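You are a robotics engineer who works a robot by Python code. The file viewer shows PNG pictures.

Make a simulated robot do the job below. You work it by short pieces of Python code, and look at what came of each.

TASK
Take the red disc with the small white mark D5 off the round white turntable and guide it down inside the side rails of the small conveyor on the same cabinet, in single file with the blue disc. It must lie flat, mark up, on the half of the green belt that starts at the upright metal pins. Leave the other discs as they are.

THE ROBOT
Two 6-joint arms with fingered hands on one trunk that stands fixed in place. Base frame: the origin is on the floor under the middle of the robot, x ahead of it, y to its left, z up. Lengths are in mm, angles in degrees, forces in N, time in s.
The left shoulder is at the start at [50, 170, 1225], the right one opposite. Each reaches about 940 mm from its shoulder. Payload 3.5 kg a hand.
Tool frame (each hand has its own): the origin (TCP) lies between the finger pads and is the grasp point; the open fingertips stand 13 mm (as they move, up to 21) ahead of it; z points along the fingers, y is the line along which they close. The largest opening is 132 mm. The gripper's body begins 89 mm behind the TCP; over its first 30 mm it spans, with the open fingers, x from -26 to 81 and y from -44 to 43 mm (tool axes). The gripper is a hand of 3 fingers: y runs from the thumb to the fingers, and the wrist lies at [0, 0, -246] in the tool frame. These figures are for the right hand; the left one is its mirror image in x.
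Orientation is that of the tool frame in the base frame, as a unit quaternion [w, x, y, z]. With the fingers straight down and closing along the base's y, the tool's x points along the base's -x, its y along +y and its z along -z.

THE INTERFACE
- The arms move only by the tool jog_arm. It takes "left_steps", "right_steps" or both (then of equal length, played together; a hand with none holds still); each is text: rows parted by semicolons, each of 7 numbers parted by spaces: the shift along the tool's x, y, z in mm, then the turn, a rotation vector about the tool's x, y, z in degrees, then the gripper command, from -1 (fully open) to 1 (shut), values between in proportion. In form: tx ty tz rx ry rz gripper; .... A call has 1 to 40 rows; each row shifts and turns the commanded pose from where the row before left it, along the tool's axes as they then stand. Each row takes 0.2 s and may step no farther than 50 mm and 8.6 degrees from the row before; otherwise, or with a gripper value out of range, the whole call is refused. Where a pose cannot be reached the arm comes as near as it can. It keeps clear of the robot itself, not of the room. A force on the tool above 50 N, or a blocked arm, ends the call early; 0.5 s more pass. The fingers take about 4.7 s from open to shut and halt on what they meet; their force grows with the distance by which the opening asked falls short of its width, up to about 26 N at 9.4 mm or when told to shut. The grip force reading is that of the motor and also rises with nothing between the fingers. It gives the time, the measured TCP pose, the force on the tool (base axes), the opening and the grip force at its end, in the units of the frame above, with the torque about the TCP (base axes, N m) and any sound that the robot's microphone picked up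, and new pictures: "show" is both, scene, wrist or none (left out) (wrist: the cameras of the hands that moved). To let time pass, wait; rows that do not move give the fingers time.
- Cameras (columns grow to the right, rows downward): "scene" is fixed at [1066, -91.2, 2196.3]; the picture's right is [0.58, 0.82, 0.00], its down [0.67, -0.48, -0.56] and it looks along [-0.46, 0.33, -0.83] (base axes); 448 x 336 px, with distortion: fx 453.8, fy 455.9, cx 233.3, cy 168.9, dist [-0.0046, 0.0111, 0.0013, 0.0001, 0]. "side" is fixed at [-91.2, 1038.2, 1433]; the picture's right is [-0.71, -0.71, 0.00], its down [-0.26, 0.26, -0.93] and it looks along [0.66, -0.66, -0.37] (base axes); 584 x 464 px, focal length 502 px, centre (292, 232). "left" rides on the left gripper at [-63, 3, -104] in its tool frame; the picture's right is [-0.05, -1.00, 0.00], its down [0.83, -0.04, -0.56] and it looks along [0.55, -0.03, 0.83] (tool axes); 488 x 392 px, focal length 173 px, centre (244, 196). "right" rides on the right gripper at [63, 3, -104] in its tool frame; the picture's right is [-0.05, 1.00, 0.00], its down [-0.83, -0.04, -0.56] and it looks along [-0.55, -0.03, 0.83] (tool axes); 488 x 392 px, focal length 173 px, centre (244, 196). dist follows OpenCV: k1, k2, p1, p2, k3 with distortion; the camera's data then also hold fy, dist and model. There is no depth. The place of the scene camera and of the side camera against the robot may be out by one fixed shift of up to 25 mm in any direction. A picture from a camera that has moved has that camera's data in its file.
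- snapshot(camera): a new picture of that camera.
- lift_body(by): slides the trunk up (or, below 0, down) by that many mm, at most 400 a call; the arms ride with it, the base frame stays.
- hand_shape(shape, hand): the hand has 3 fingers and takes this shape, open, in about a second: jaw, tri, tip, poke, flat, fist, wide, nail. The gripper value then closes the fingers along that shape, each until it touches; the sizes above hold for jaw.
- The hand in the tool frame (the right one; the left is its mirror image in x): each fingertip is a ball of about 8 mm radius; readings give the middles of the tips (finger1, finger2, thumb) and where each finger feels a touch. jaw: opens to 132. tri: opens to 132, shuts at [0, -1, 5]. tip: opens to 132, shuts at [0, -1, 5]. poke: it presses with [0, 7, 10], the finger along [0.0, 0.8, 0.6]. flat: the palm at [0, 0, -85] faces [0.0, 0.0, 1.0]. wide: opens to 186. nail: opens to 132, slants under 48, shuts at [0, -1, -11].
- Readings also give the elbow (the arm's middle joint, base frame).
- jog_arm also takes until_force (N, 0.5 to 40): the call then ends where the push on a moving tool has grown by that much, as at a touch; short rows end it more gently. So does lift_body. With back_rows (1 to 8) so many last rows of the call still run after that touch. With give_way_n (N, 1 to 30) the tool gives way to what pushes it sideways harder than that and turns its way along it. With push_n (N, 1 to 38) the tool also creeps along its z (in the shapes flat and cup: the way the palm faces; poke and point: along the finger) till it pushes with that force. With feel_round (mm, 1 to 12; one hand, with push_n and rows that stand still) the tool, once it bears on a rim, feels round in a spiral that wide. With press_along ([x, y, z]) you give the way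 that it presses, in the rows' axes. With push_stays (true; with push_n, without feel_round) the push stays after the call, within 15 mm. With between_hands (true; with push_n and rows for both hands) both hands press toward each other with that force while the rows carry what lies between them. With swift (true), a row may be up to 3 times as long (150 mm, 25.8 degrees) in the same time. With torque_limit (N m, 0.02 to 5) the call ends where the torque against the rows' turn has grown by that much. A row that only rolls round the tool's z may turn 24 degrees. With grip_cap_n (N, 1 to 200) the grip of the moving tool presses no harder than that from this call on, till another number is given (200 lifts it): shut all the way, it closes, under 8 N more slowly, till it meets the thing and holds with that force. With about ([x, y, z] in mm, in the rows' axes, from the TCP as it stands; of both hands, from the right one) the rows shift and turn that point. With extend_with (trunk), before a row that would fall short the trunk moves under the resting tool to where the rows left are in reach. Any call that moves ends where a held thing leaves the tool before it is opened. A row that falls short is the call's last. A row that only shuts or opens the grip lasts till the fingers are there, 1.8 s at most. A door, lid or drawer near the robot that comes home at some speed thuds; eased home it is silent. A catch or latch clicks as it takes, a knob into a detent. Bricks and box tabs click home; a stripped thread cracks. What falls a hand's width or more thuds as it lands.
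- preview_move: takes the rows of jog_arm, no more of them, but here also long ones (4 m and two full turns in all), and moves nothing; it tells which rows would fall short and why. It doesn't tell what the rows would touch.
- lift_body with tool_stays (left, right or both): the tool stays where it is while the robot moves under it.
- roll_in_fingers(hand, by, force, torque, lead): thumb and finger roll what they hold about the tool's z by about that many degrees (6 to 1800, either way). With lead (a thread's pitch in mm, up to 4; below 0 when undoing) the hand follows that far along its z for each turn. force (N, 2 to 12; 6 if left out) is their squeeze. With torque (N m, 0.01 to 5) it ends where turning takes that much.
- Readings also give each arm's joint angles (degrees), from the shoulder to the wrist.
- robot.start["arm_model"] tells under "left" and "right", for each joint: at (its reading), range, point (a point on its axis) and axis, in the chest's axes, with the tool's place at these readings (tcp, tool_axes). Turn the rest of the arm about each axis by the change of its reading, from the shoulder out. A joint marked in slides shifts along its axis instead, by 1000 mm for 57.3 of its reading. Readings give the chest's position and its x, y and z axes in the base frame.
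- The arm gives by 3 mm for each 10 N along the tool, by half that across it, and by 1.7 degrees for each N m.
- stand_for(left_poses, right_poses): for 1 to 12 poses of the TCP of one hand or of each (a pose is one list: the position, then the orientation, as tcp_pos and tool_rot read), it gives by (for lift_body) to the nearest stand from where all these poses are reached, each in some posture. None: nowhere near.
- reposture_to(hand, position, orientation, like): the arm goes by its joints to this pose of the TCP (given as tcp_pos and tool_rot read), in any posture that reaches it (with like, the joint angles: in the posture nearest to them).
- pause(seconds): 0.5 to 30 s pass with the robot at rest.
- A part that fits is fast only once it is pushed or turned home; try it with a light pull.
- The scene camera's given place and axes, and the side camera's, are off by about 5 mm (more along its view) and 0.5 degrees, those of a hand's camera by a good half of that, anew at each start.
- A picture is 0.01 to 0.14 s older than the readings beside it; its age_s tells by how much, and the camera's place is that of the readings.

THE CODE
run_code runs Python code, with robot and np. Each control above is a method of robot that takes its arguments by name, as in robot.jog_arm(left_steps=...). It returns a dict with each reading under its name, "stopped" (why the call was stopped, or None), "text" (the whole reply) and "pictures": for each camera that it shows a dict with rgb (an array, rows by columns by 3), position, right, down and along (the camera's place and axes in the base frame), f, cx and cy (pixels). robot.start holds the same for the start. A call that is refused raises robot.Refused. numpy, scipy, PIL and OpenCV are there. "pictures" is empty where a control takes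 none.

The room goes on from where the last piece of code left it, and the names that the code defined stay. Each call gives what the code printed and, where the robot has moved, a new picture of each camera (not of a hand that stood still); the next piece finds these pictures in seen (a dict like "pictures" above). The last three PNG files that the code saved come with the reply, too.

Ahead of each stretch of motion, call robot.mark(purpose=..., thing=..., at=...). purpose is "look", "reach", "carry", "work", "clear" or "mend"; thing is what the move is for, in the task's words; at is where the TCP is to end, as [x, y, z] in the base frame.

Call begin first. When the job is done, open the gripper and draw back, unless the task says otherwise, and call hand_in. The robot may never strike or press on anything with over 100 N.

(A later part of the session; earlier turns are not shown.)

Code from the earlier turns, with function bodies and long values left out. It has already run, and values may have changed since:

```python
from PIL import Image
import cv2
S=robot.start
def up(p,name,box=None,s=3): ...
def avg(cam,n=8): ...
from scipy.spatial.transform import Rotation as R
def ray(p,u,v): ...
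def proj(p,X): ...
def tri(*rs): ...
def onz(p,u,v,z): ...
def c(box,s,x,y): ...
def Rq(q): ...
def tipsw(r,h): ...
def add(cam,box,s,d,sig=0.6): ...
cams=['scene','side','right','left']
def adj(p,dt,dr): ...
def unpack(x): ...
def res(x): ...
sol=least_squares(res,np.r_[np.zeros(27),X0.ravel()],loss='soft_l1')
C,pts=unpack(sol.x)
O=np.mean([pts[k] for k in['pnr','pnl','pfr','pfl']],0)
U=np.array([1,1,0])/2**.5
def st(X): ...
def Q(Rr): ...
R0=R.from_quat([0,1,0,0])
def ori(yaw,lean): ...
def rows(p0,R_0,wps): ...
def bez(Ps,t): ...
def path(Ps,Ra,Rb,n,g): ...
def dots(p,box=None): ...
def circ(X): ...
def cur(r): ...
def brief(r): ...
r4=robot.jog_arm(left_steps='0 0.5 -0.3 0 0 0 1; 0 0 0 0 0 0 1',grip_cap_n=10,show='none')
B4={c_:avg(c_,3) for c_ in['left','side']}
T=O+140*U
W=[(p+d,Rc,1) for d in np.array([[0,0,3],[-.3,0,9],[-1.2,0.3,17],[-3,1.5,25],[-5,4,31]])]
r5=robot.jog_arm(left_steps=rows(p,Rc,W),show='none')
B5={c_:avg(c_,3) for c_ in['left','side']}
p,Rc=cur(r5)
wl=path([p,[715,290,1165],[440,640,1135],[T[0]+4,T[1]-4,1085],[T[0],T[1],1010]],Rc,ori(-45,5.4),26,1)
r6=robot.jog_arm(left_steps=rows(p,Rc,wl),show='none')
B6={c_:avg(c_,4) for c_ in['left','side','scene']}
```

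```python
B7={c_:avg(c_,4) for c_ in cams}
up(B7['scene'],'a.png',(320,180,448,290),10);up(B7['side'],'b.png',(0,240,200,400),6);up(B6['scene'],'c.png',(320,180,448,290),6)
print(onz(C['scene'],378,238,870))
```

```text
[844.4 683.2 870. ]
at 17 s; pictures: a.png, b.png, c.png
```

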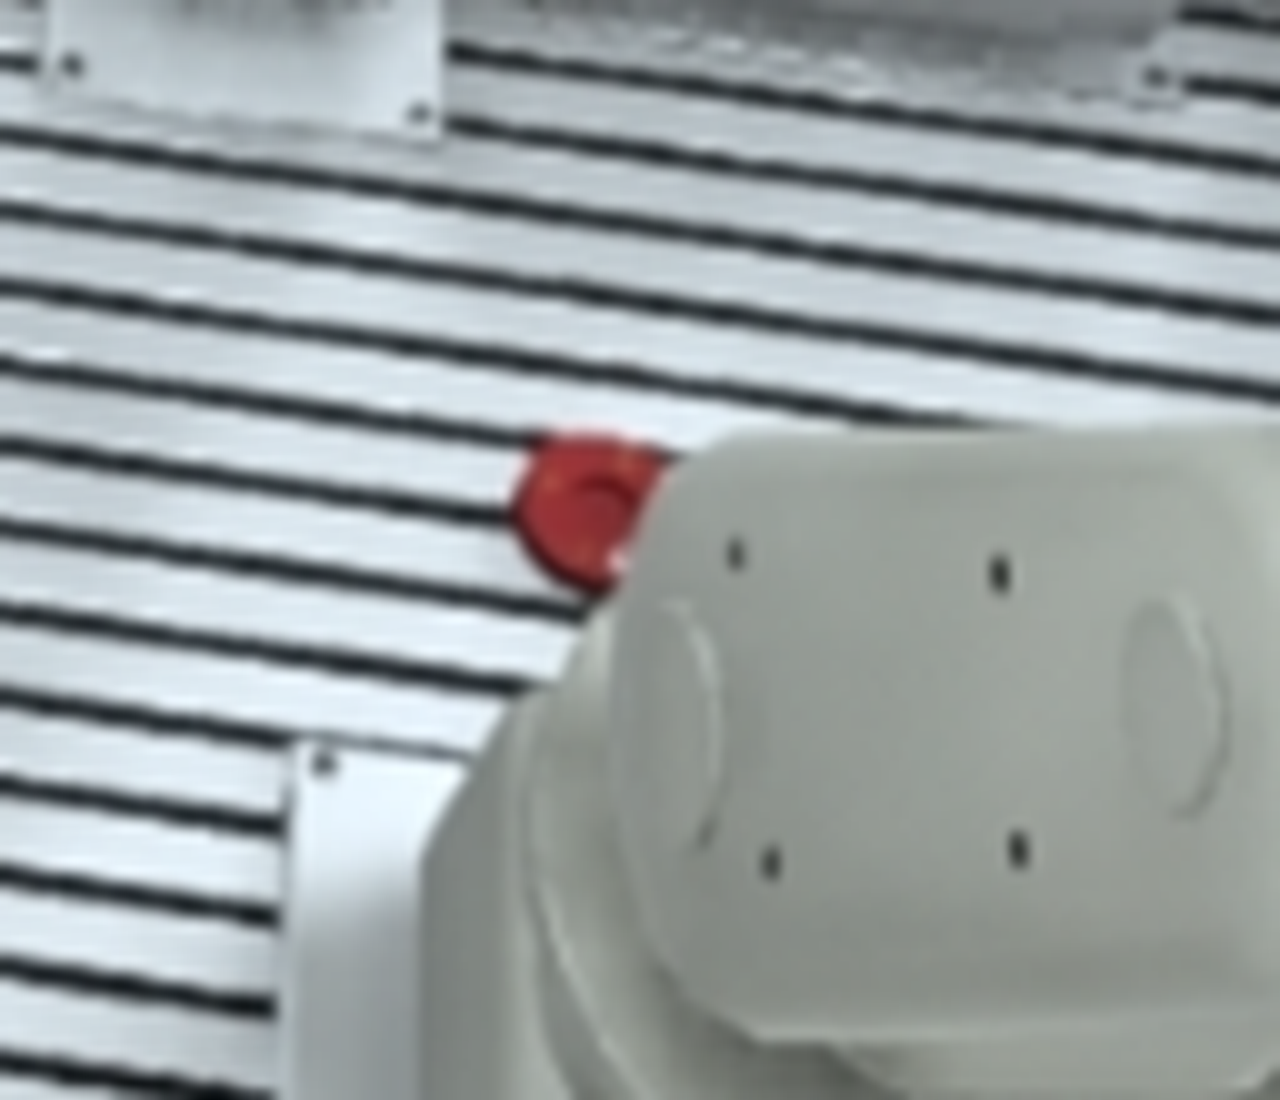

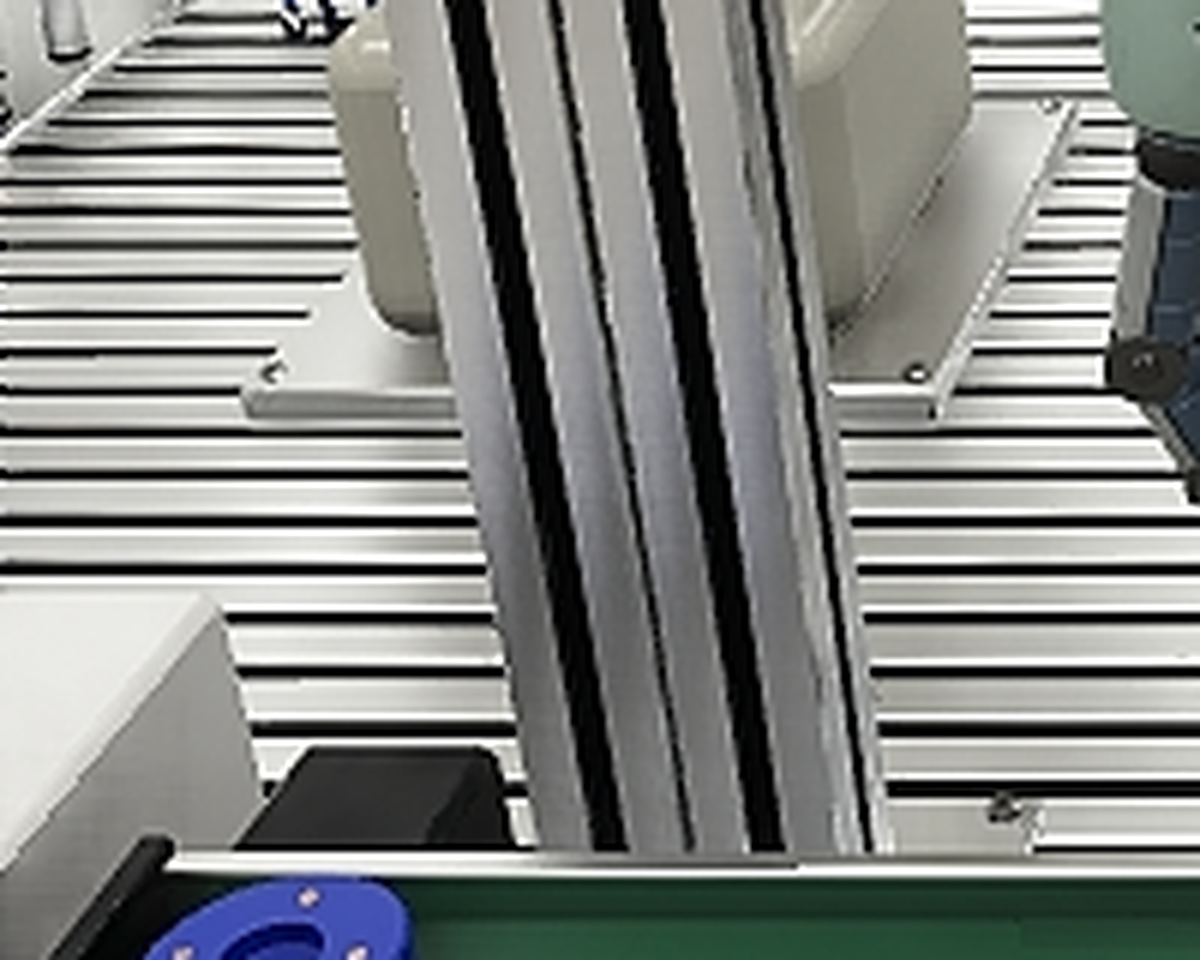

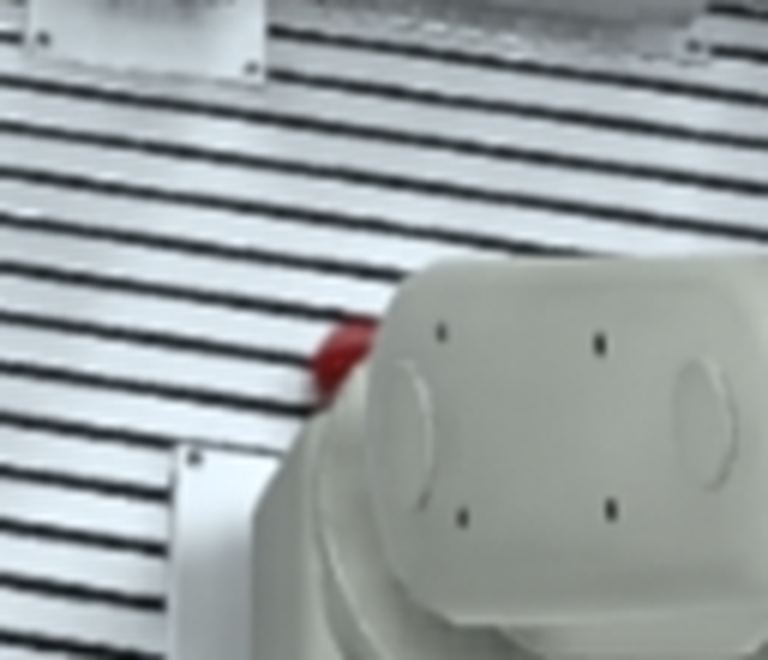

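```python
B8={c_:avg(c_,8) for c_ in cams}
up(B8['scene'],'a.png',(360,212,400,250),25);up(B8['right'],'b.png',None,2.5);up(B8['scene'],'c.png',(180,60,448,336),4.5)
def cam(B,k):
    q=dict(C[k]);q['rgb']=B[k]['rgb'];return q
for z in(866,870): 
    X=onz(C['scene'],380,230.5,z);print(X,np.linalg.norm(X[:2]-[50.5,170.3]))
print(proj(B8['right'],X),proj(B8['left'],X))
```

```text
[828.7 710.3 866. ] 947.2039062419454
[829.5 707.9 870. ] 946.4960433092152
[[434.96 206.87]] [[ -91.33 -315.9 ]]
at 17 s; pictures: a.png, b.png, c.png
```

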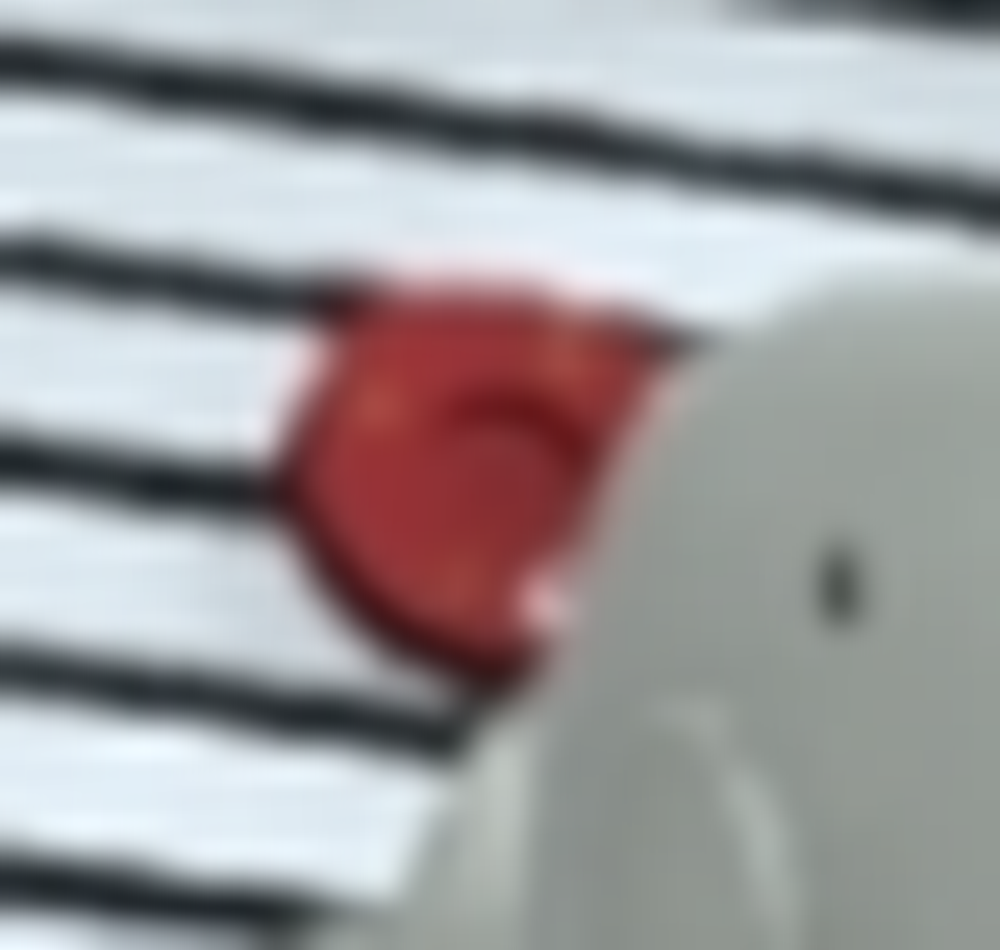

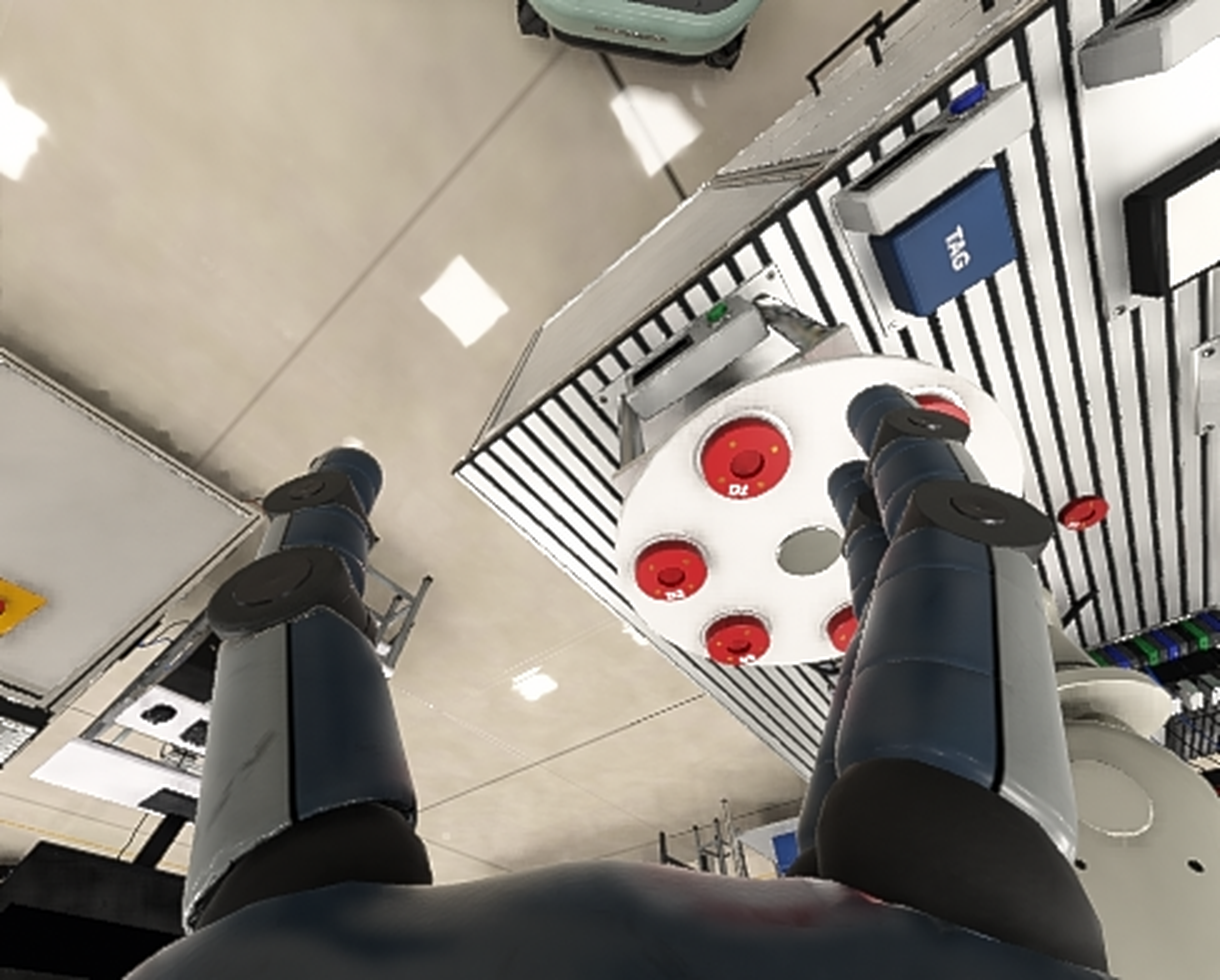

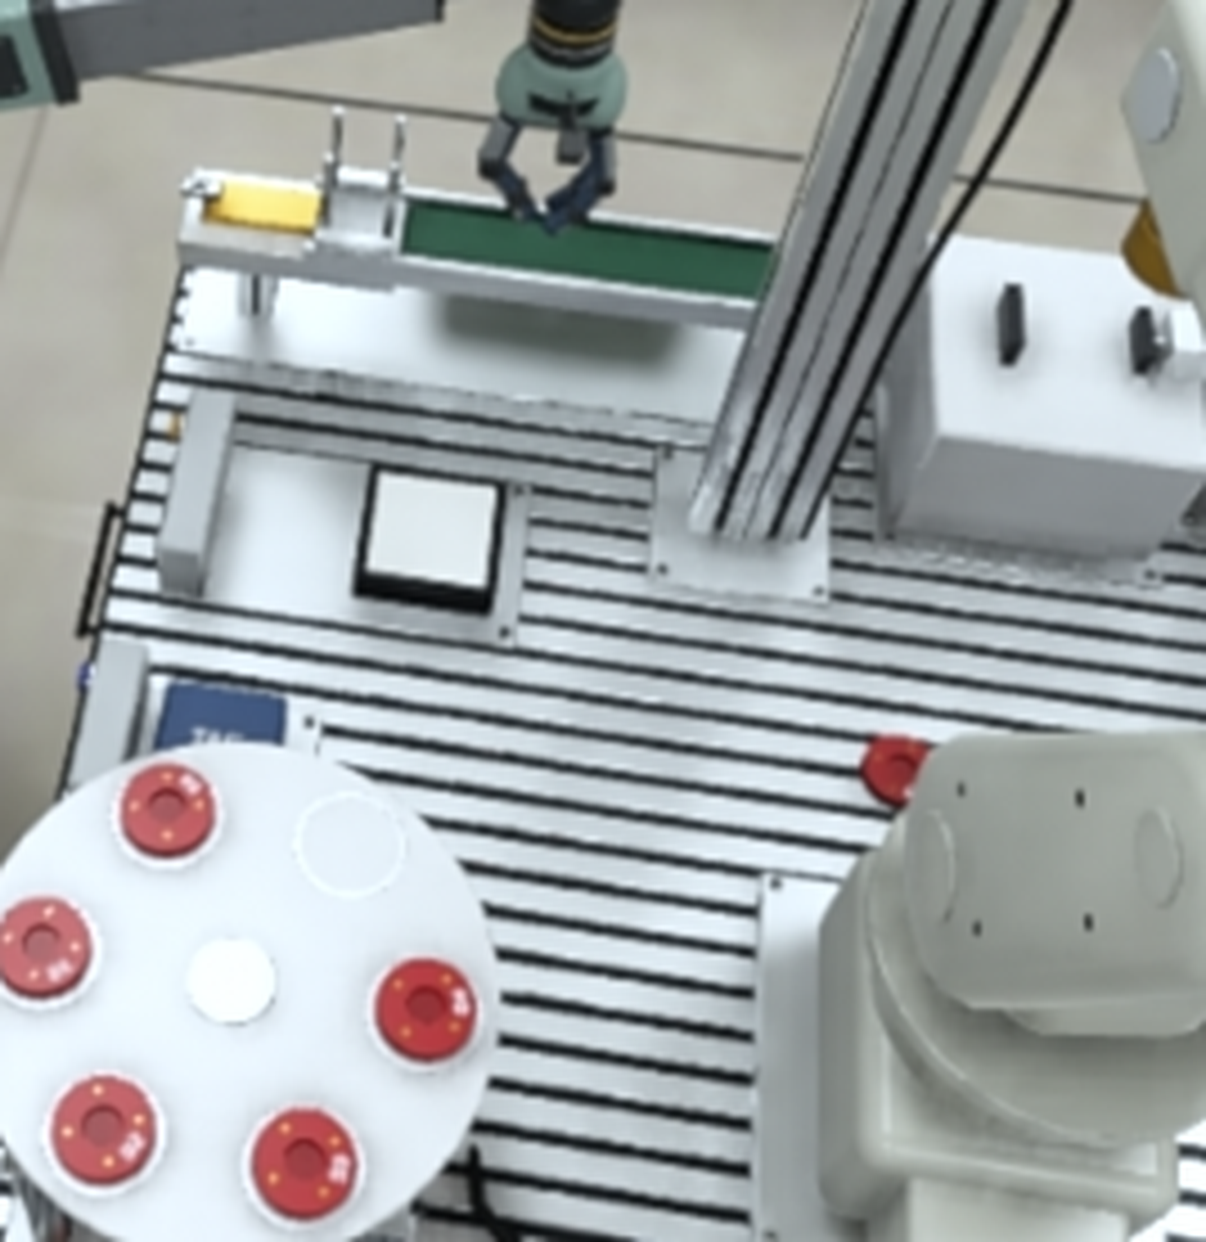

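```python
up(B8['right'],'a.png',(415,190,455,220),25)
AM=S['arm_model']['left'];CH=np.array(S['chest position'])
def fk(q,chz=1225.7):
    Tm=np.eye(4);Ps=[]
    for i in range(7):
        ax=np.array(AM['axis'][i]);pt=np.array(AM['point'][i]);d=q[i]-AM['at'][i];M=np.eye(4)
        if AM['slides'][i]: M[:3,3]=ax*d/57.3*1000
        elif np.linalg.norm(ax)>0:
            M[:3,:3]=R.from_rotvec(ax*np.radians(d)).as_matrix();M[:3,3]=pt-M[:3,:3]@pt
        Tm=Tm@M;Ps.append(Tm[:3,:3]@pt+Tm[:3,3]+[CH[0],CH[1],chz])
    return np.array(Ps),Tm[:3,:3]@AM['tcp']+Tm[:3,3]+[CH[0],CH[1],chz],Tm[:3,:3]@np.array(AM['tool_axes']).T
Ps,tc,Rm=fk(r6['left_joint angles']);print(Ps,tc,r6['left_tcp_pos'])
sh,wr_=Ps[1],Ps[5];a=(wr_-sh)/np.linalg.norm(wr_-sh);n=np.cross([0,0,1],a);n/=np.linalg.norm(n);upv=np.cross(a,n);print(np.linalg.norm(wr_-sh))
im=cv2.resize(B8['side']['rgb'][80:280,170:584],None,fx=3.4,fy=3.4,interpolation=cv2.INTER_CUBIC)
for L in range(250,660,50):
    for lat,col in((0,(255,0,0)),(30,(0,255,0))):
        for h in(-60,-50,-40,-30,0,30,40,50):
            u=(proj(C['side'],sh+a*L+upv*h+n*lat)[0]-[170,80])*3.4
            cv2.circle(im,(int(u[0]),int(u[1])),2,col,-1)
    cv2.putText(im,str(L),(int(u[0]),int(u[1])-5),0,.5,(255,255,0),1)
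Image.fromarray(im).save('b.png')
im=cv2.resize(B8['scene']['rgb'][0:160,40:340],None,fx=4.5,fy=4.5,interpolation=cv2.INTER_CUBIC)
for L in range(0,660,50):
    for lat in(-30,30):
        for h,col in((-35,(255,0,0)),(35,(0,255,0))):
            u=(proj(C['scene'],sh+a*L+upv*h+n*lat)[0]-[40,0])*4.5
            cv2.circle(im,(int(u[0]),int(u[1])),2,col,-1)
Image.fromarray(im).save('c.png')
SH=np.array([50.5,170.2])
def pol(X): d=np.array(X[:2])-SH;return np.round([np.linalg.norm(d),np.degrees(np.arctan2(d[1],d[0])),X[2]],1)
for qs,qd in[((165,548),(865,55)),((205,552),(762,55)),((237,395),(832,342)),((195,392),(942,342))]:
    X,e=tri(ray(C['scene'],*c((180,60),4.5,*qs)),ray(C['side'],*c((230,310),6,*qd)));print('panel',X,e,pol(X))
```

```text
[[  50.5   170.4  1096.5 ]
 [  50.51  170.33 1226.5 ]
 [ 203.27  424.51 1272.03]
 [ 327.15  630.79 1309.02]
 [ 327.15  630.79 1309.02]
 [ 378.11  715.47 1324.27]
 [ 382.73  711.79 1259.54]] [ 395.71  701.41 1078.9 ] [396.7, 702.1, 1076.1]
643.4728274343014
panel [393.8 361.4 924.4] [3.5, 3.5] [393.   29.1 924.4]
panel [415.4 384.  925.1] [2.1, 2.1] [422.9  30.4 925.1]
panel [311.9 487.  925.1] [2.7, 2.7] [410.7  50.5 925.1]
panel [290.9 463.4 923.9] [1.4, 1.4] [379.2  50.7 923.9]
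at 17 s; pictures: a.png, b.png, c.png
```

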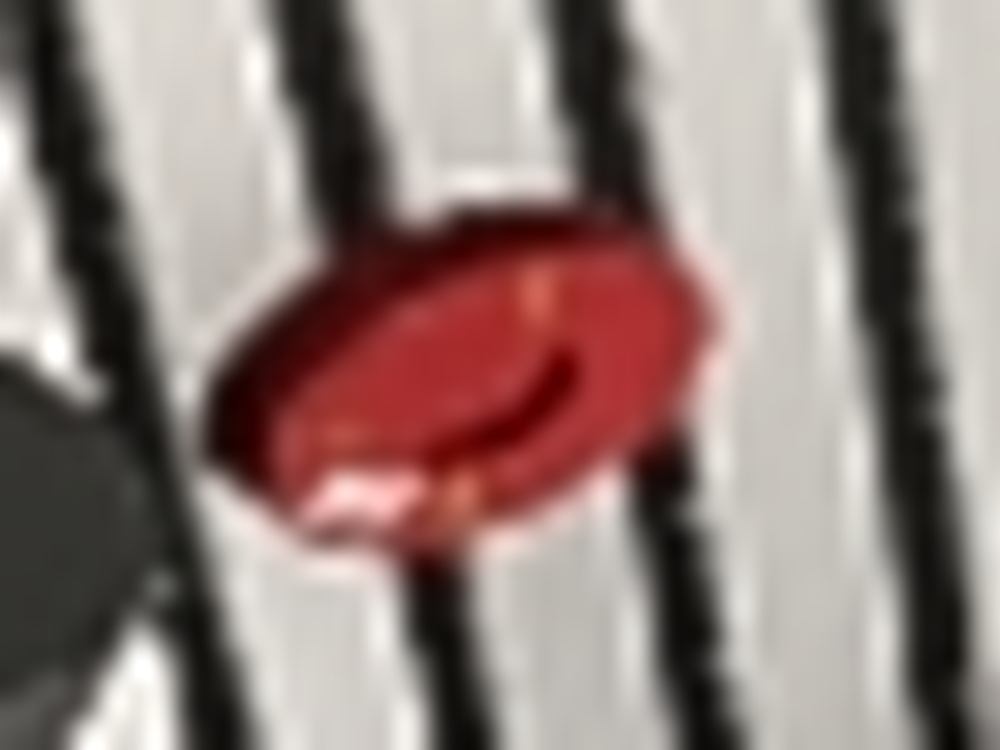

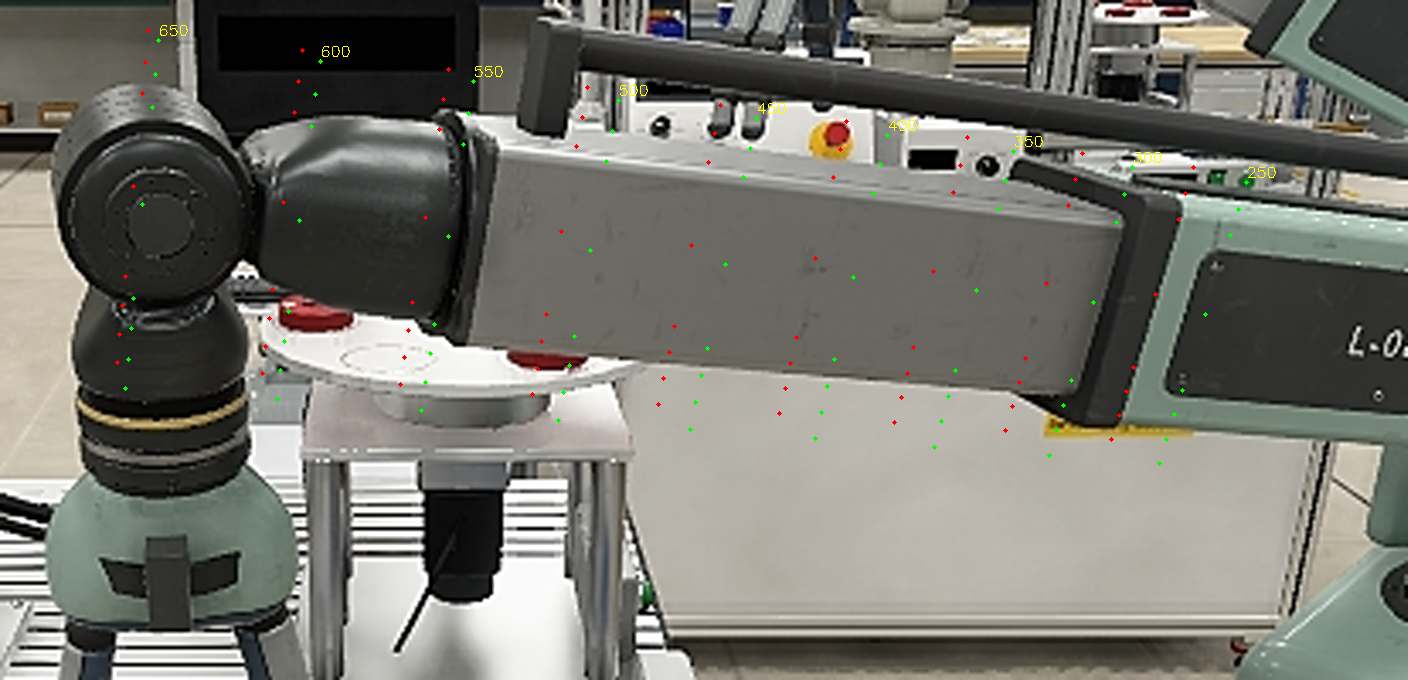

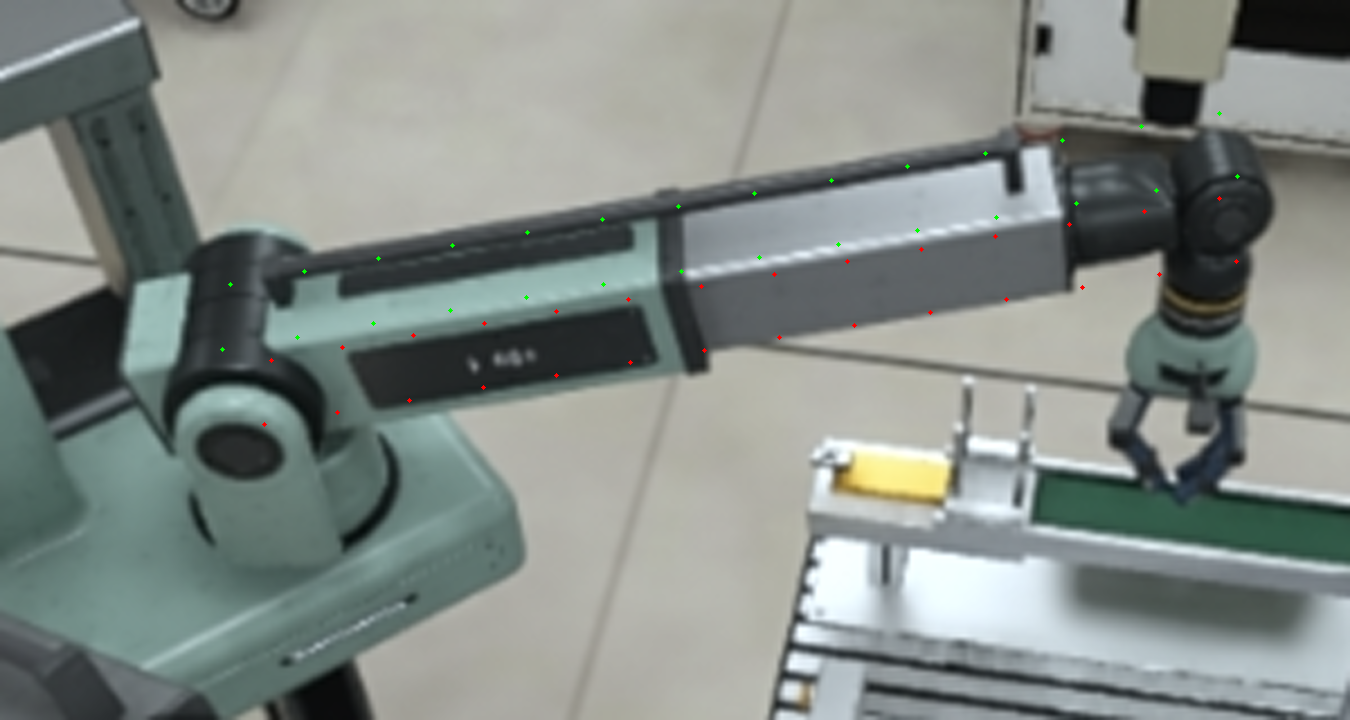

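```python
def P(rho,az,z): return np.array([SH[0]+rho*np.cos(np.radians(az)),SH[1]+rho*np.sin(np.radians(az)),z])
def ori3(az,lean,spin): return R.from_euler('z',az,degrees=True)*R.from_euler('y',-lean,degrees=True)*R.from_euler('z',spin,degrees=True)*R0
def ease(u): u=min(max(u,0),1);return .25*u+.75*(3*u*u-2*u**3)
Rr=adj(B8['right'],sol.x[15:18],sol.x[18:21])
X,e=tri(ray(Rr,*c((415,190),25,490,395)),ray(C['scene'],*c((360,212),25,507,470)));print('disc',X,e,pol(X))
print('chest corner',onz(C['scene'],157,122,1060))
for z in (1100,1200,1300,1400,1500): 
    X=onz(C['scene'],390,225,z);print('white robot',X,pol(X),proj(C['side'],X),proj(Rr,X))
post=np.array([[594,725],[655,786],[594,847],[533,786]],np.float32)
hp=np.array([[x,y,z] for x,y,z in[(28,58,-40),(-28,58,-40),(28,-58,-40),(-28,-58,-40),(20,30,13),(-20,30,13),(0,-30,13),(-85,15,-95),(-85,-15,-95),(-85,15,-135),(0,46,-120),(0,-46,-120)]],float)
p,Rc=cur(r6);p0=pol(p);print(p0)
Ra=ori3(p0[1],0,-39.8-p0[1]);dR=(Rc*Ra.inv()).as_rotvec()
n=20;wl=[]
for i in range(1,n+1):
    e=ease(i/n);az=p0[1]+(33.5-p0[1])*(1-(1-e)**1.8)
    pp=P(p0[0]+(790-p0[0])*e**1.6,az,p0[2]+(1142-p0[2])*e)
    wl.append((pp,R.from_rotvec(dR*(1-e))*ori3(az,63*e**1.2,(-39.8-p0[1])*(1-e)),0.55))
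    print(pol(pp),round(min(-cv2.pointPolygonTest(post,tuple(map(float,q[:2])),True) for q in pp+wl[-1][1].apply(hp))),round(np.degrees((wl[-1][1]*(wl[-2][1] if i>1 else Rc).inv()).magnitude()),1))
pR=np.array(r6['right_tcp_pos']);RR=Rq(r6['right_tool_rot'])
wr=path([pR,[622,-70,1250]],RR,RR,8,-1);wr+=[wr[-1]]*(n-8)
ls=rows(p,Rc,wl);rs=rows(pR,RR,wr)
print(robot.preview_move(left_steps=ls,right_steps=rs)['text'])
```

```text
disc [828.9 711.3 866.6] [1.6, 1.6] [948.   34.8 866.6]
chest corner [ 167.9  289.2 1060. ]
white robot [ 877.1  606.5 1100. ] [ 934.7   27.8 1100. ] [[117.33 203.31]] [[466.72 272.01]]
white robot [ 895.6  544.4 1200. ] [ 924.2   23.9 1200. ] [[134.52 149.66]] [[484.01 318.82]]
white robot [ 914.1  482.3 1300. ] [ 918.3   19.9 1300. ] [[151.2   97.57]] [[510.64 390.91]]
white robot [ 932.6  420.2 1400. ] [ 916.8   15.8 1400. ] [[167.4   46.99]] [[556.96 516.3 ]]
white robot [ 951.1  358.2 1500. ] [ 920.    11.8 1500. ] [[183.1   -2.15]] [[657.72 788.77]]
[ 634.6   56.9 1076.1]
[ 634.8   56.1 1077.3] 94 1.1
[ 635.7   55.  1079.1] 91 1.9
[ 637.5   53.5 1081.6] 87 2.7
[ 640.4   51.8 1084.5] 82 3.4
[ 644.6   49.9 1087.9] 77 4.1
[ 650.1   47.9 1091.7] 73 4.7
[ 657.1   45.9 1095.8] 68 5.3
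[ 665.4   43.9 1100.1] 65 5.8
[ 675.1   42.  1104.5] 68 6.3
[ 685.9   40.2 1109. ] 73 6.6
[ 697.6   38.7 1113.6] 80 6.8
[ 709.9   37.3 1118. ] 87 6.9
[ 722.7   36.2 1122.3] 92 6.9
[ 735.4   35.3 1126.4] 95 6.7
[ 747.8   34.6 1130.2] 99 6.3
[ 759.4   34.1 1133.6] 102 5.8
[ 769.9   33.8 1136.5] 104 5.1
[ 778.7   33.6 1139. ] 105 4.3
[ 785.6   33.5 1140.8] 105 3.3
[ 790.    33.5 1142. ] 105 2.1
every row is in reach
left fingertips at the last pose, as now bent (base frame): [[712.0, 616.0, 1151.0], [702.0, 612.0, 1129.0], [715.0, 600.0, 1140.0]]
right fingertips at the last pose, as now bent (base frame): [[598.0, 0.0, 1244.0], [621.0, 5.0, 1244.0], [636.0, -144.0, 1245.0]]
at 17 s; pictures: scene, left, side
```

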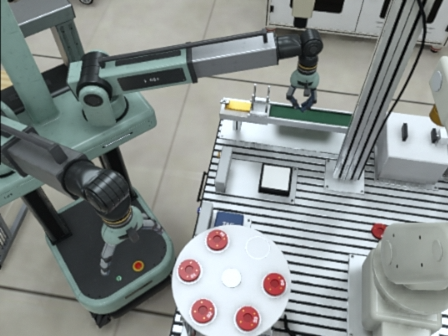

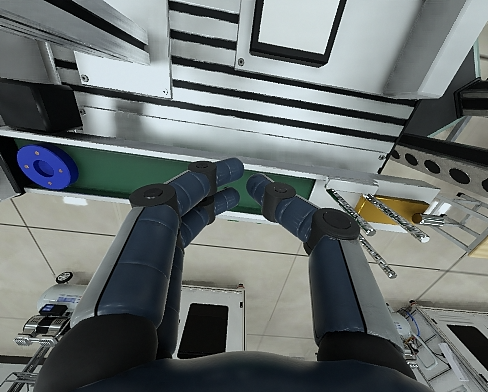

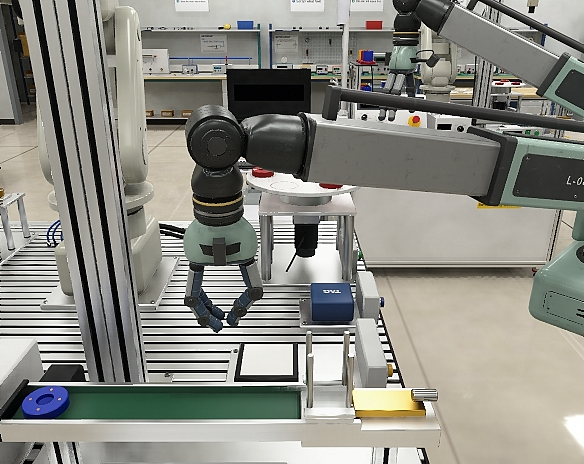

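```python
robot.mark(purpose='mend',thing='red disc D5',at=[825.0,680.0,886.0])
r7=robot.jog_arm(left_steps=ls,right_steps=rs,show='none')
print(r7['text'])
if r7['stopped'] is None and np.linalg.norm(cur(r7)[0]-wl[-1][0])<8 and r7['right_tcp_pos'][1]<-60:
    r8=robot.lift_body(by=-215)
    print(r8['text'])
    B9={c_:avg(c_,4) for c_ in cams}
    up(B9['left'],'a.png',None,2.6)
```

```text
t: 21.5
left_tcp_pos: [708.3, 605.4, 1143.5]
left_tool_rot: [0.5, -0.247, 0.816, 0.15]
left_force: [-0.5, 0.6, -0.1]
left_wrist_torque: [0.01, 0.0, 0.0]
left_grip_width: 28.5
left_gripper_force: 0.0
left_shape: jaw
left_fingertips: [[-12.8, 22.7, 5.9], [11.4, 23.7, 4.7], [0.3, -24.2, 4.3]]
left_joint angles: [33.4, 93.2, 0.0, 8.6, 0.3, -30.2, 89.9]
left_elbow: [441.3, 430.4, 1249.9]
right_tcp_pos: [621.7, -69.6, 1249.5]
right_tool_rot: [0.001, -0.088, 0.996, 0.001]
right_force: [-0.6, 0.8, -0.1]
right_wrist_torque: [0.01, -0.01, 0.01]
right_grip_width: 132.0
right_gripper_force: 0.0
right_shape: jaw
right_fingertips: [[12.3, 74.6, 4.8], [-12.2, 74.8, 4.7], [0.1, -75.4, 3.5]]
right_joint angles: [-9.8, 115.1, 0.0, 12.6, 0.2, -115.0, -90.2]
right_elbow: [530.7, -85.4, 1454.3]
left joints allow a turn about the tool's z of: [260.0, -80.0]
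right joints allow a turn about the tool's z of: [260.0, -80.0]
trunk travel left (down, up): [-710.0, 0.0]
chest position: [0.8, 0.9, 1225.7]
chest axes: [[1.0, 0.0, -0.0002], [0.0, 1.0, -0.0005], [0.0002, 0.0005, 1.0]]
t: 24.6
left_tcp_pos: [709.3, 606.1, 928.4]
left_tool_rot: [0.5, -0.247, 0.816, 0.15]
left_force: [0.4, -0.1, -0.2]
left_wrist_torque: [0.0, 0.02, 0.02]
left_grip_width: 28.5
left_gripper_force: 0.1
left_shape: jaw
left_fingertips: [[-12.8, 22.7, 5.9], [11.4, 23.7, 4.7], [0.3, -24.2, 4.3]]
left_joint angles: [33.4, 93.3, 0.0, 8.6, 0.2, -30.3, 90.0]
left_elbow: [441.3, 430.8, 1036.4]
right_tcp_pos: [621.5, -70.0, 1034.6]
right_tool_rot: [0.001, -0.088, 0.996, 0.001]
right_force: [0.8, 0.7, -0.3]
right_wrist_torque: [0.0, 0.0, 0.0]
right_grip_width: 132.0
right_gripper_force: 0.2
right_shape: jaw
right_fingertips: [[12.3, 74.6, 4.8], [-12.2, 74.8, 4.7], [0.1, -75.4, 3.5]]
right_joint angles: [-9.8, 115.2, 0.0, 12.7, 0.2, -115.1, -90.2]
right_elbow: [533.3, -86.2, 1237.4]
trunk travel left (down, up): [-495.0, 215.0]
chest position: [0.3, 1.1, 1009.4]
chest axes: [[1.0, 0.0, -0.0002], [0.0, 1.0, -0.0005], [0.0002, 0.0005, 1.0]]
at 25 s; pictures: scene, right, left, side, a.png
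```

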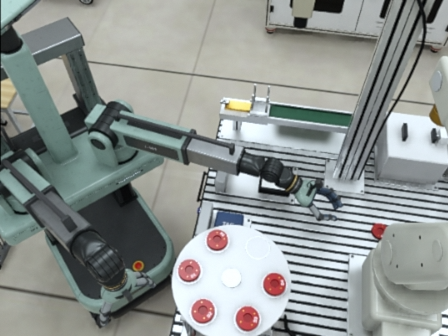

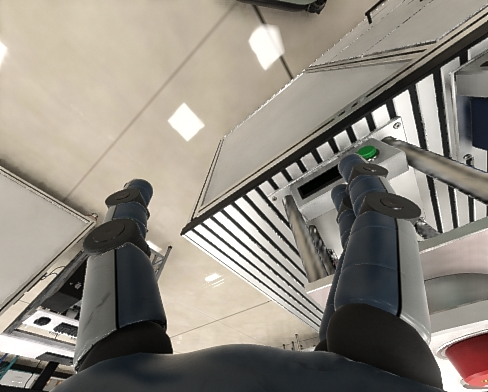

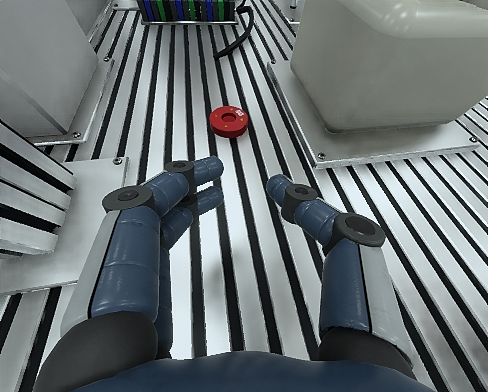

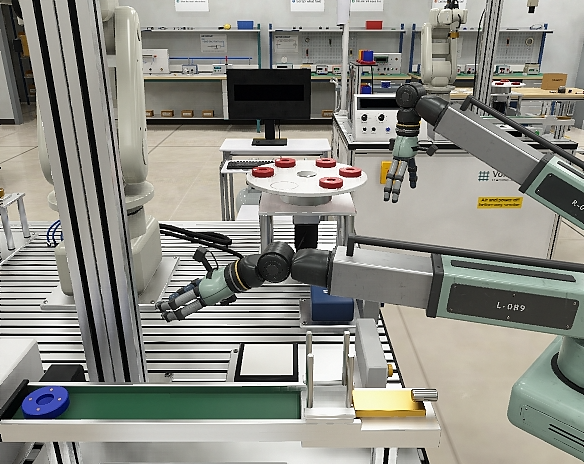

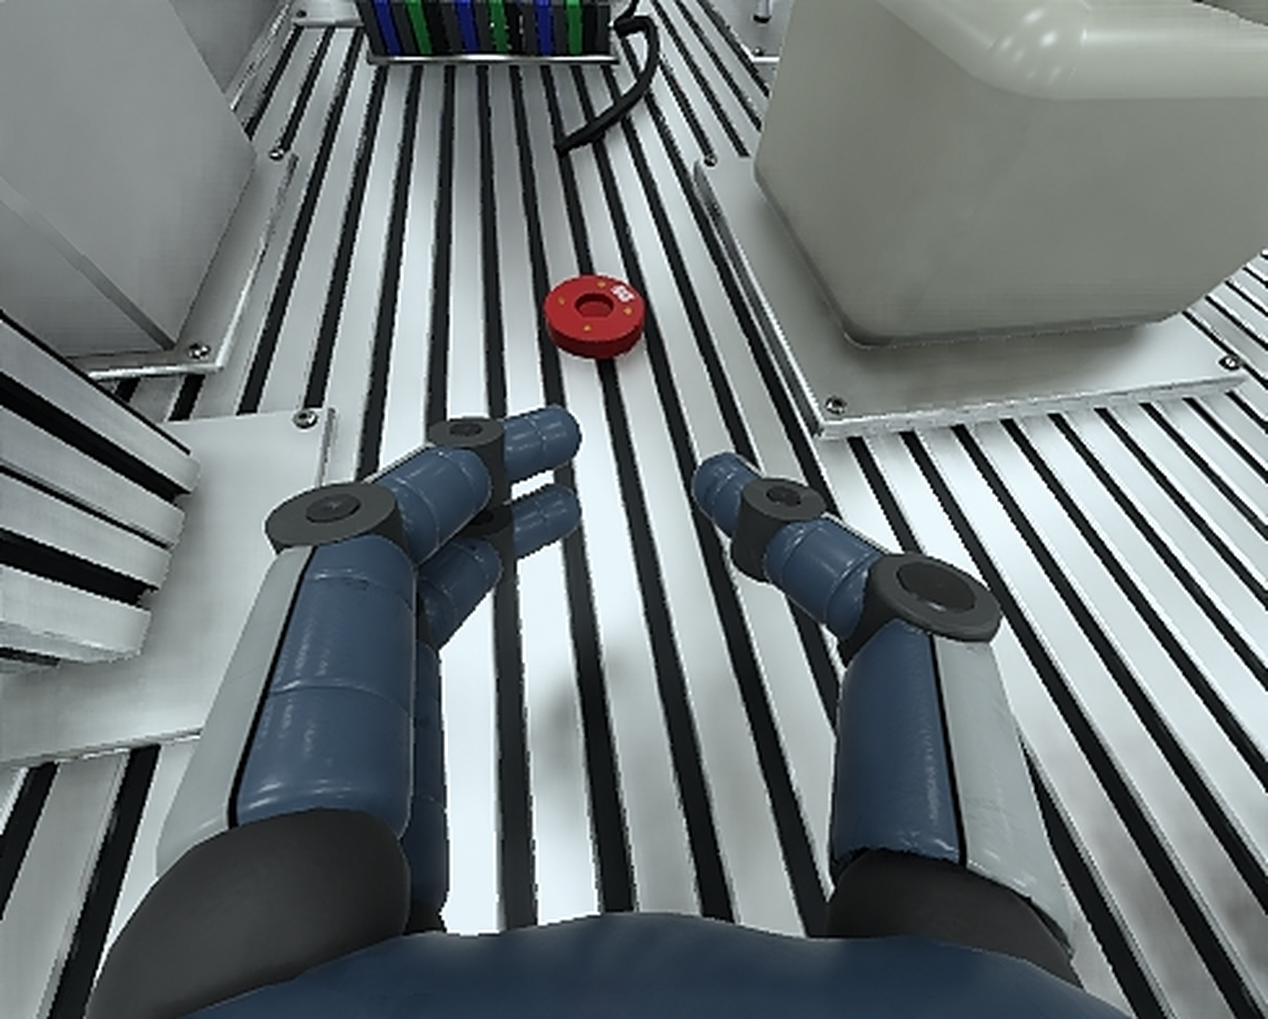

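```python
def LC(p):
    q=dict(p);q['position']=p['position']+2.8*p['along']+0.6*p['down'];return q
def discpose(p,qs,zs=np.arange(840,1130,.25)):
    best=min(zs,key=lambda z:abs(np.mean([np.linalg.norm(onz(p,*qs[i],z)-onz(p,*qs[i+2],z)) for i in(0,1)])-37.9) if z<p['position'][2]-40 else 99)
    return np.mean([onz(p,*q,best) for q in qs],0)
up(B9['left'],'a.png',(200,98,260,144),20)
qs=[c((0,0),2.6,*q) for q in[(601,284),(562,300),(587,328),(628,311)]]
L9=LC(B9['left']);print(discpose(L9,qs))
for z in(862,866,870): X=np.mean([onz(L9,*q,z) for q in qs],0);print(X,pol(X))
print(tri(ray(L9,*np.mean(qs,0)),ray(C['scene'],*c((360,212),25,507,470))))
print('screw',tri(ray(L9,*c((0,0),2.6,835,405)),ray(C['scene'],*c((320,180),10,323,763)),ray(C['side'],*c((0,240),6,916,372))))
F2=np.array(r8['left_fingertips'][1])
def tip_pose(tip,pitch):
    az=pol(tip)[1]-np.degrees(np.arcsin(F2[1]/pol(tip)[0]));d=tip[:2]-SH
    az=np.degrees(np.arctan2(d[1],d[0])-np.arcsin(F2[1]/np.linalg.norm(d)))
    Rr_=ori3(az,90-pitch,0);return tip-Rr_.apply(F2),Rr_
p,Rc=cur(r8)
for rho in(930,933,936):
  for pitch in(17,15.5):
    a_=tip_pose(P(rho,34.8,888),pitch);b_=tip_pose(P(rho,34.8,870),pitch)
    w=b_[0]+b_[1].apply([0,0,-246]);pw=pol(w)
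    print(rho,pitch,pw,'clear',1010.2+(pw[2]-1010.2)*423/pw[0]-35-925,robot.preview_move(left_steps=rows(p,Rc,[(*a_,.55),(*b_,.55)]))['text'][:150])
```

```text
[827.53 710.68 865.5 ]
[831.25 713.57 862.  ] [951.2  34.8 862. ]
[827.   710.25 866.  ] [945.8  34.8 866. ]
[822.78 706.9  870.  ] [940.5  34.8 870. ]
(array([829.4, 712.1, 863.3]), [0.2, 0.2])
screw (array([840.7, 572.6, 866.8]), [0.4, 0.5, 0.2])
930 17 [693.3  33.3 954.2] clear 16.03297273907401 every row is in reach
left fingertips at the last pose, as now bent (base frame): [[822.0, 703.0, 892.0], [815.0, 699.0, 870.0], [843.0, 661.0, 881.0]
930 15.5 [691.2  33.3 948. ] clear 12.134895833333303 every row is in reach
left fingertips at the last pose, as now bent (base frame): [[821.0, 703.0, 893.0], [815.0, 699.0, 870.0], [843.0, 660.0, 882.0]
933 17 [696.3  33.3 954.2] clear 16.180180956484264 every row is in reach
left fingertips at the last pose, as now bent (base frame): [[824.0, 705.0, 892.0], [817.0, 700.0, 870.0], [845.0, 662.0, 881.0]
933 15.5 [694.2  33.3 948. ] clear 12.299394987035498 every row is in reach
left fingertips at the last pose, as now bent (base frame): [[824.0, 704.0, 893.0], [817.0, 700.0, 870.0], [845.0, 662.0, 881.0]
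936 17 [699.3  33.3 954.2] clear 16.326126126126155 left hand would fall short: row 1, 2 (row 1: joint 3 at its end (1 is at the shoulder); short by 5.0 mm and 0.0 degrees; no clear posture reaches the 
936 15.5 [697.2  33.3 948. ] clear 12.46247848537007 left hand would fall short: row 1, 2 (row 1: joint 3 at its end (1 is at the shoulder); short by 3.0 mm and 0.0 degrees; the last pose is in reach wit
at 25 s; pictures: scene, side, a.png
```

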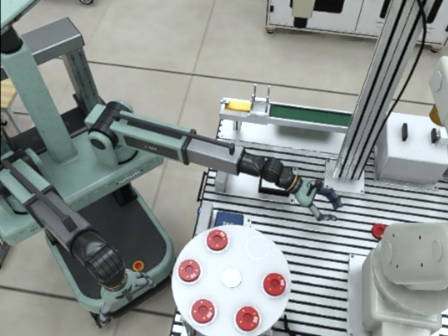

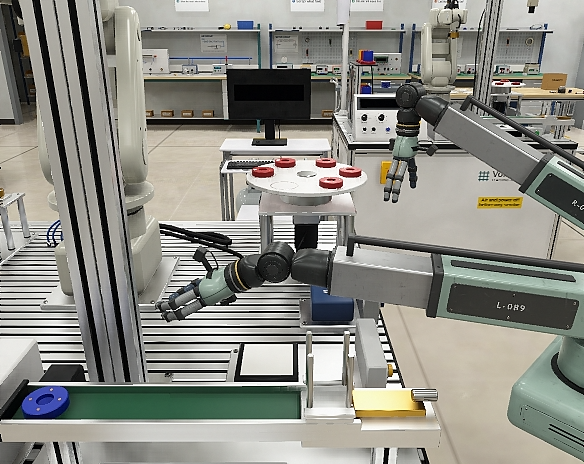

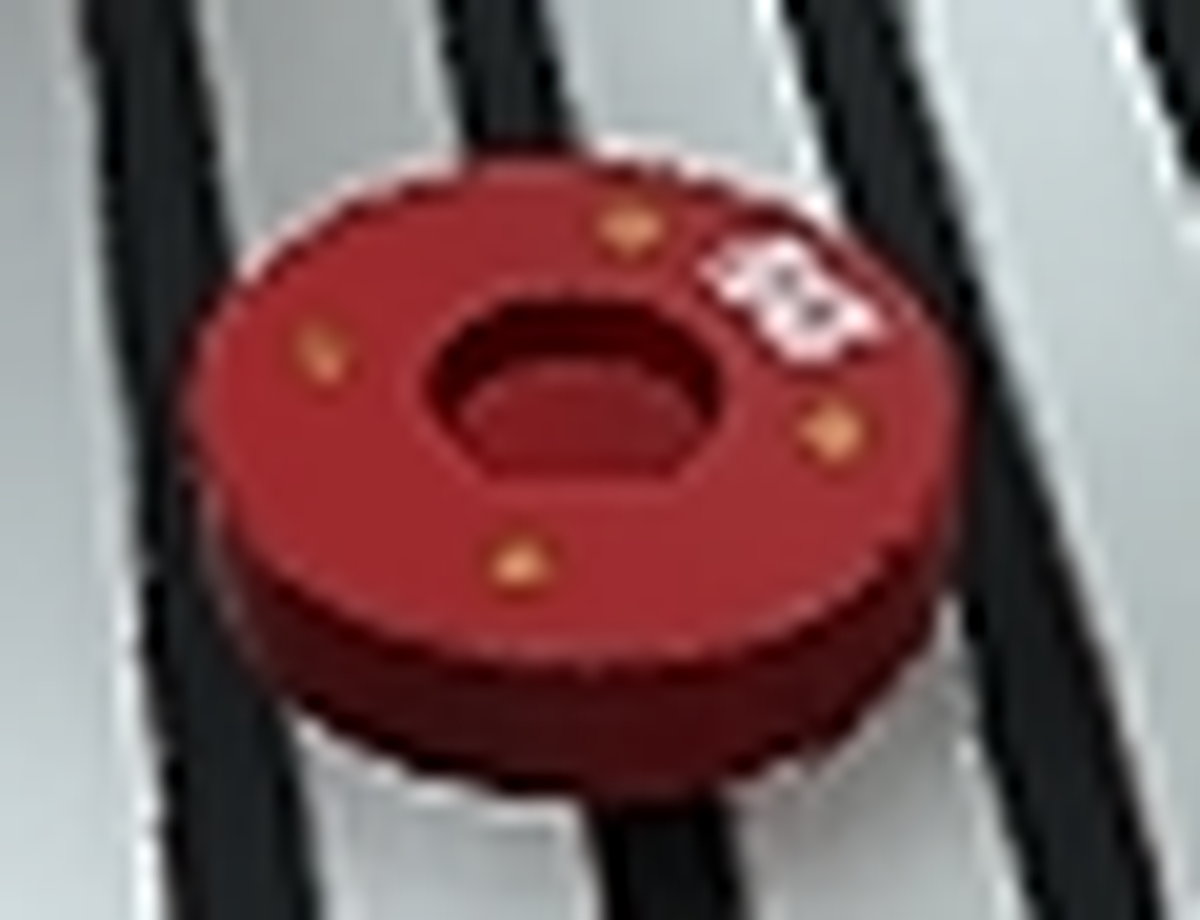

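```python
a_=tip_pose(P(932.5,34.75,884),17)
wl=path([p,(p+a_[0])/2+[10,7,3],a_[0]],Rc,a_[1],9,.55)
r9=robot.jog_arm(left_steps=rows(p,Rc,wl),show='none')
brief(r9);print([pol(t) for t in tipsw(r9,'left')])
tp=tipsw(r9,'left')[1]
if r9['stopped'] is None and abs(pol(tp)[0]-932.5)<4 and abs(pol(tp)[1]-34.8)<.4:
    p,Rc=cur(r9)
    W=[(p-[0,0,d],Rc,.55) for d in(3,6,8,9.5,11,12,13,14,15,16,17,18)]
    r10=robot.jog_arm(left_steps=rows(p,Rc,W),until_force=2.5,show='none')
    brief(r10);print([pol(t) for t in tipsw(r10,'left')])
B10={c_:avg(c_,3) for c_ in ['left','side']}
up(B10['left'],'a.png',(150,120,340,260),7)
```

```text
t: 27.0
left_tcp_pos: [830.5, 679.8, 898.0]
left_tool_rot: [0.571, -0.231, 0.769, 0.171]
left_force: [0.6, 0.8, -1.0]
left_wrist_torque: [0.02, -0.01, 0.02]
left_grip_width: 28.5
left_gripper_force: 0.2
left_shape: jaw
left_fingertips: [[-12.8, 22.7, 5.9], [11.4, 23.7, 4.7], [0.3, -24.2, 4.3]]
left_joint angles: [33.1, 86.7, 0.0, 15.8, -1.3, -13.5, 91.4]
left_elbow: [547.2, 495.1, 976.9]
left joints allow a turn about the tool's z of: [260.0, -80.0] 
stopped None
[array([941.2,  34.5, 908.5]), array([933.1,  34.6, 885.7]), array([936.2,  31.7, 896.5])]
t: 29.5
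left_tcp_pos: [828.5, 678.7, 883.9]
left_tool_rot: [0.572, -0.231, 0.768, 0.172]
left_force: [0.2, -0.3, 1.1]
left_wrist_torque: [0.07, 0.04, 0.03]
left_grip_width: 28.6
left_gripper_force: 0.1
left_shape: jaw
left_fingertips: [[-12.8, 22.7, 5.9], [11.4, 23.7, 4.7], [0.3, -24.2, 4.3]]
left_touch: [-, [17.0, 22.0, 10.8], -]
left_joint angles: [33.1, 85.6, 0.0, 15.8, -1.3, -12.3, 91.3]
left_elbow: [547.9, 494.9, 962.9]
left joints allow a turn about the tool's z of: [260.0, -80.0]
stopped in row 10 (left hand): the force on the tool changed by as much as was asked; the commanded pose now lies on the row's line, as far along as the tool got 
stopped stopped in row 10 (left hand): the force on the tool changed by as much as was asked; the commanded pose now lies on the row's line, as far along as the tool got
[array([938.9,  34.6, 894.5]), array([930.9,  34.6, 871.6]), array([933.9,  31.7, 882.4])]
at 30 s; pictures: scene, left, side, a.png
```

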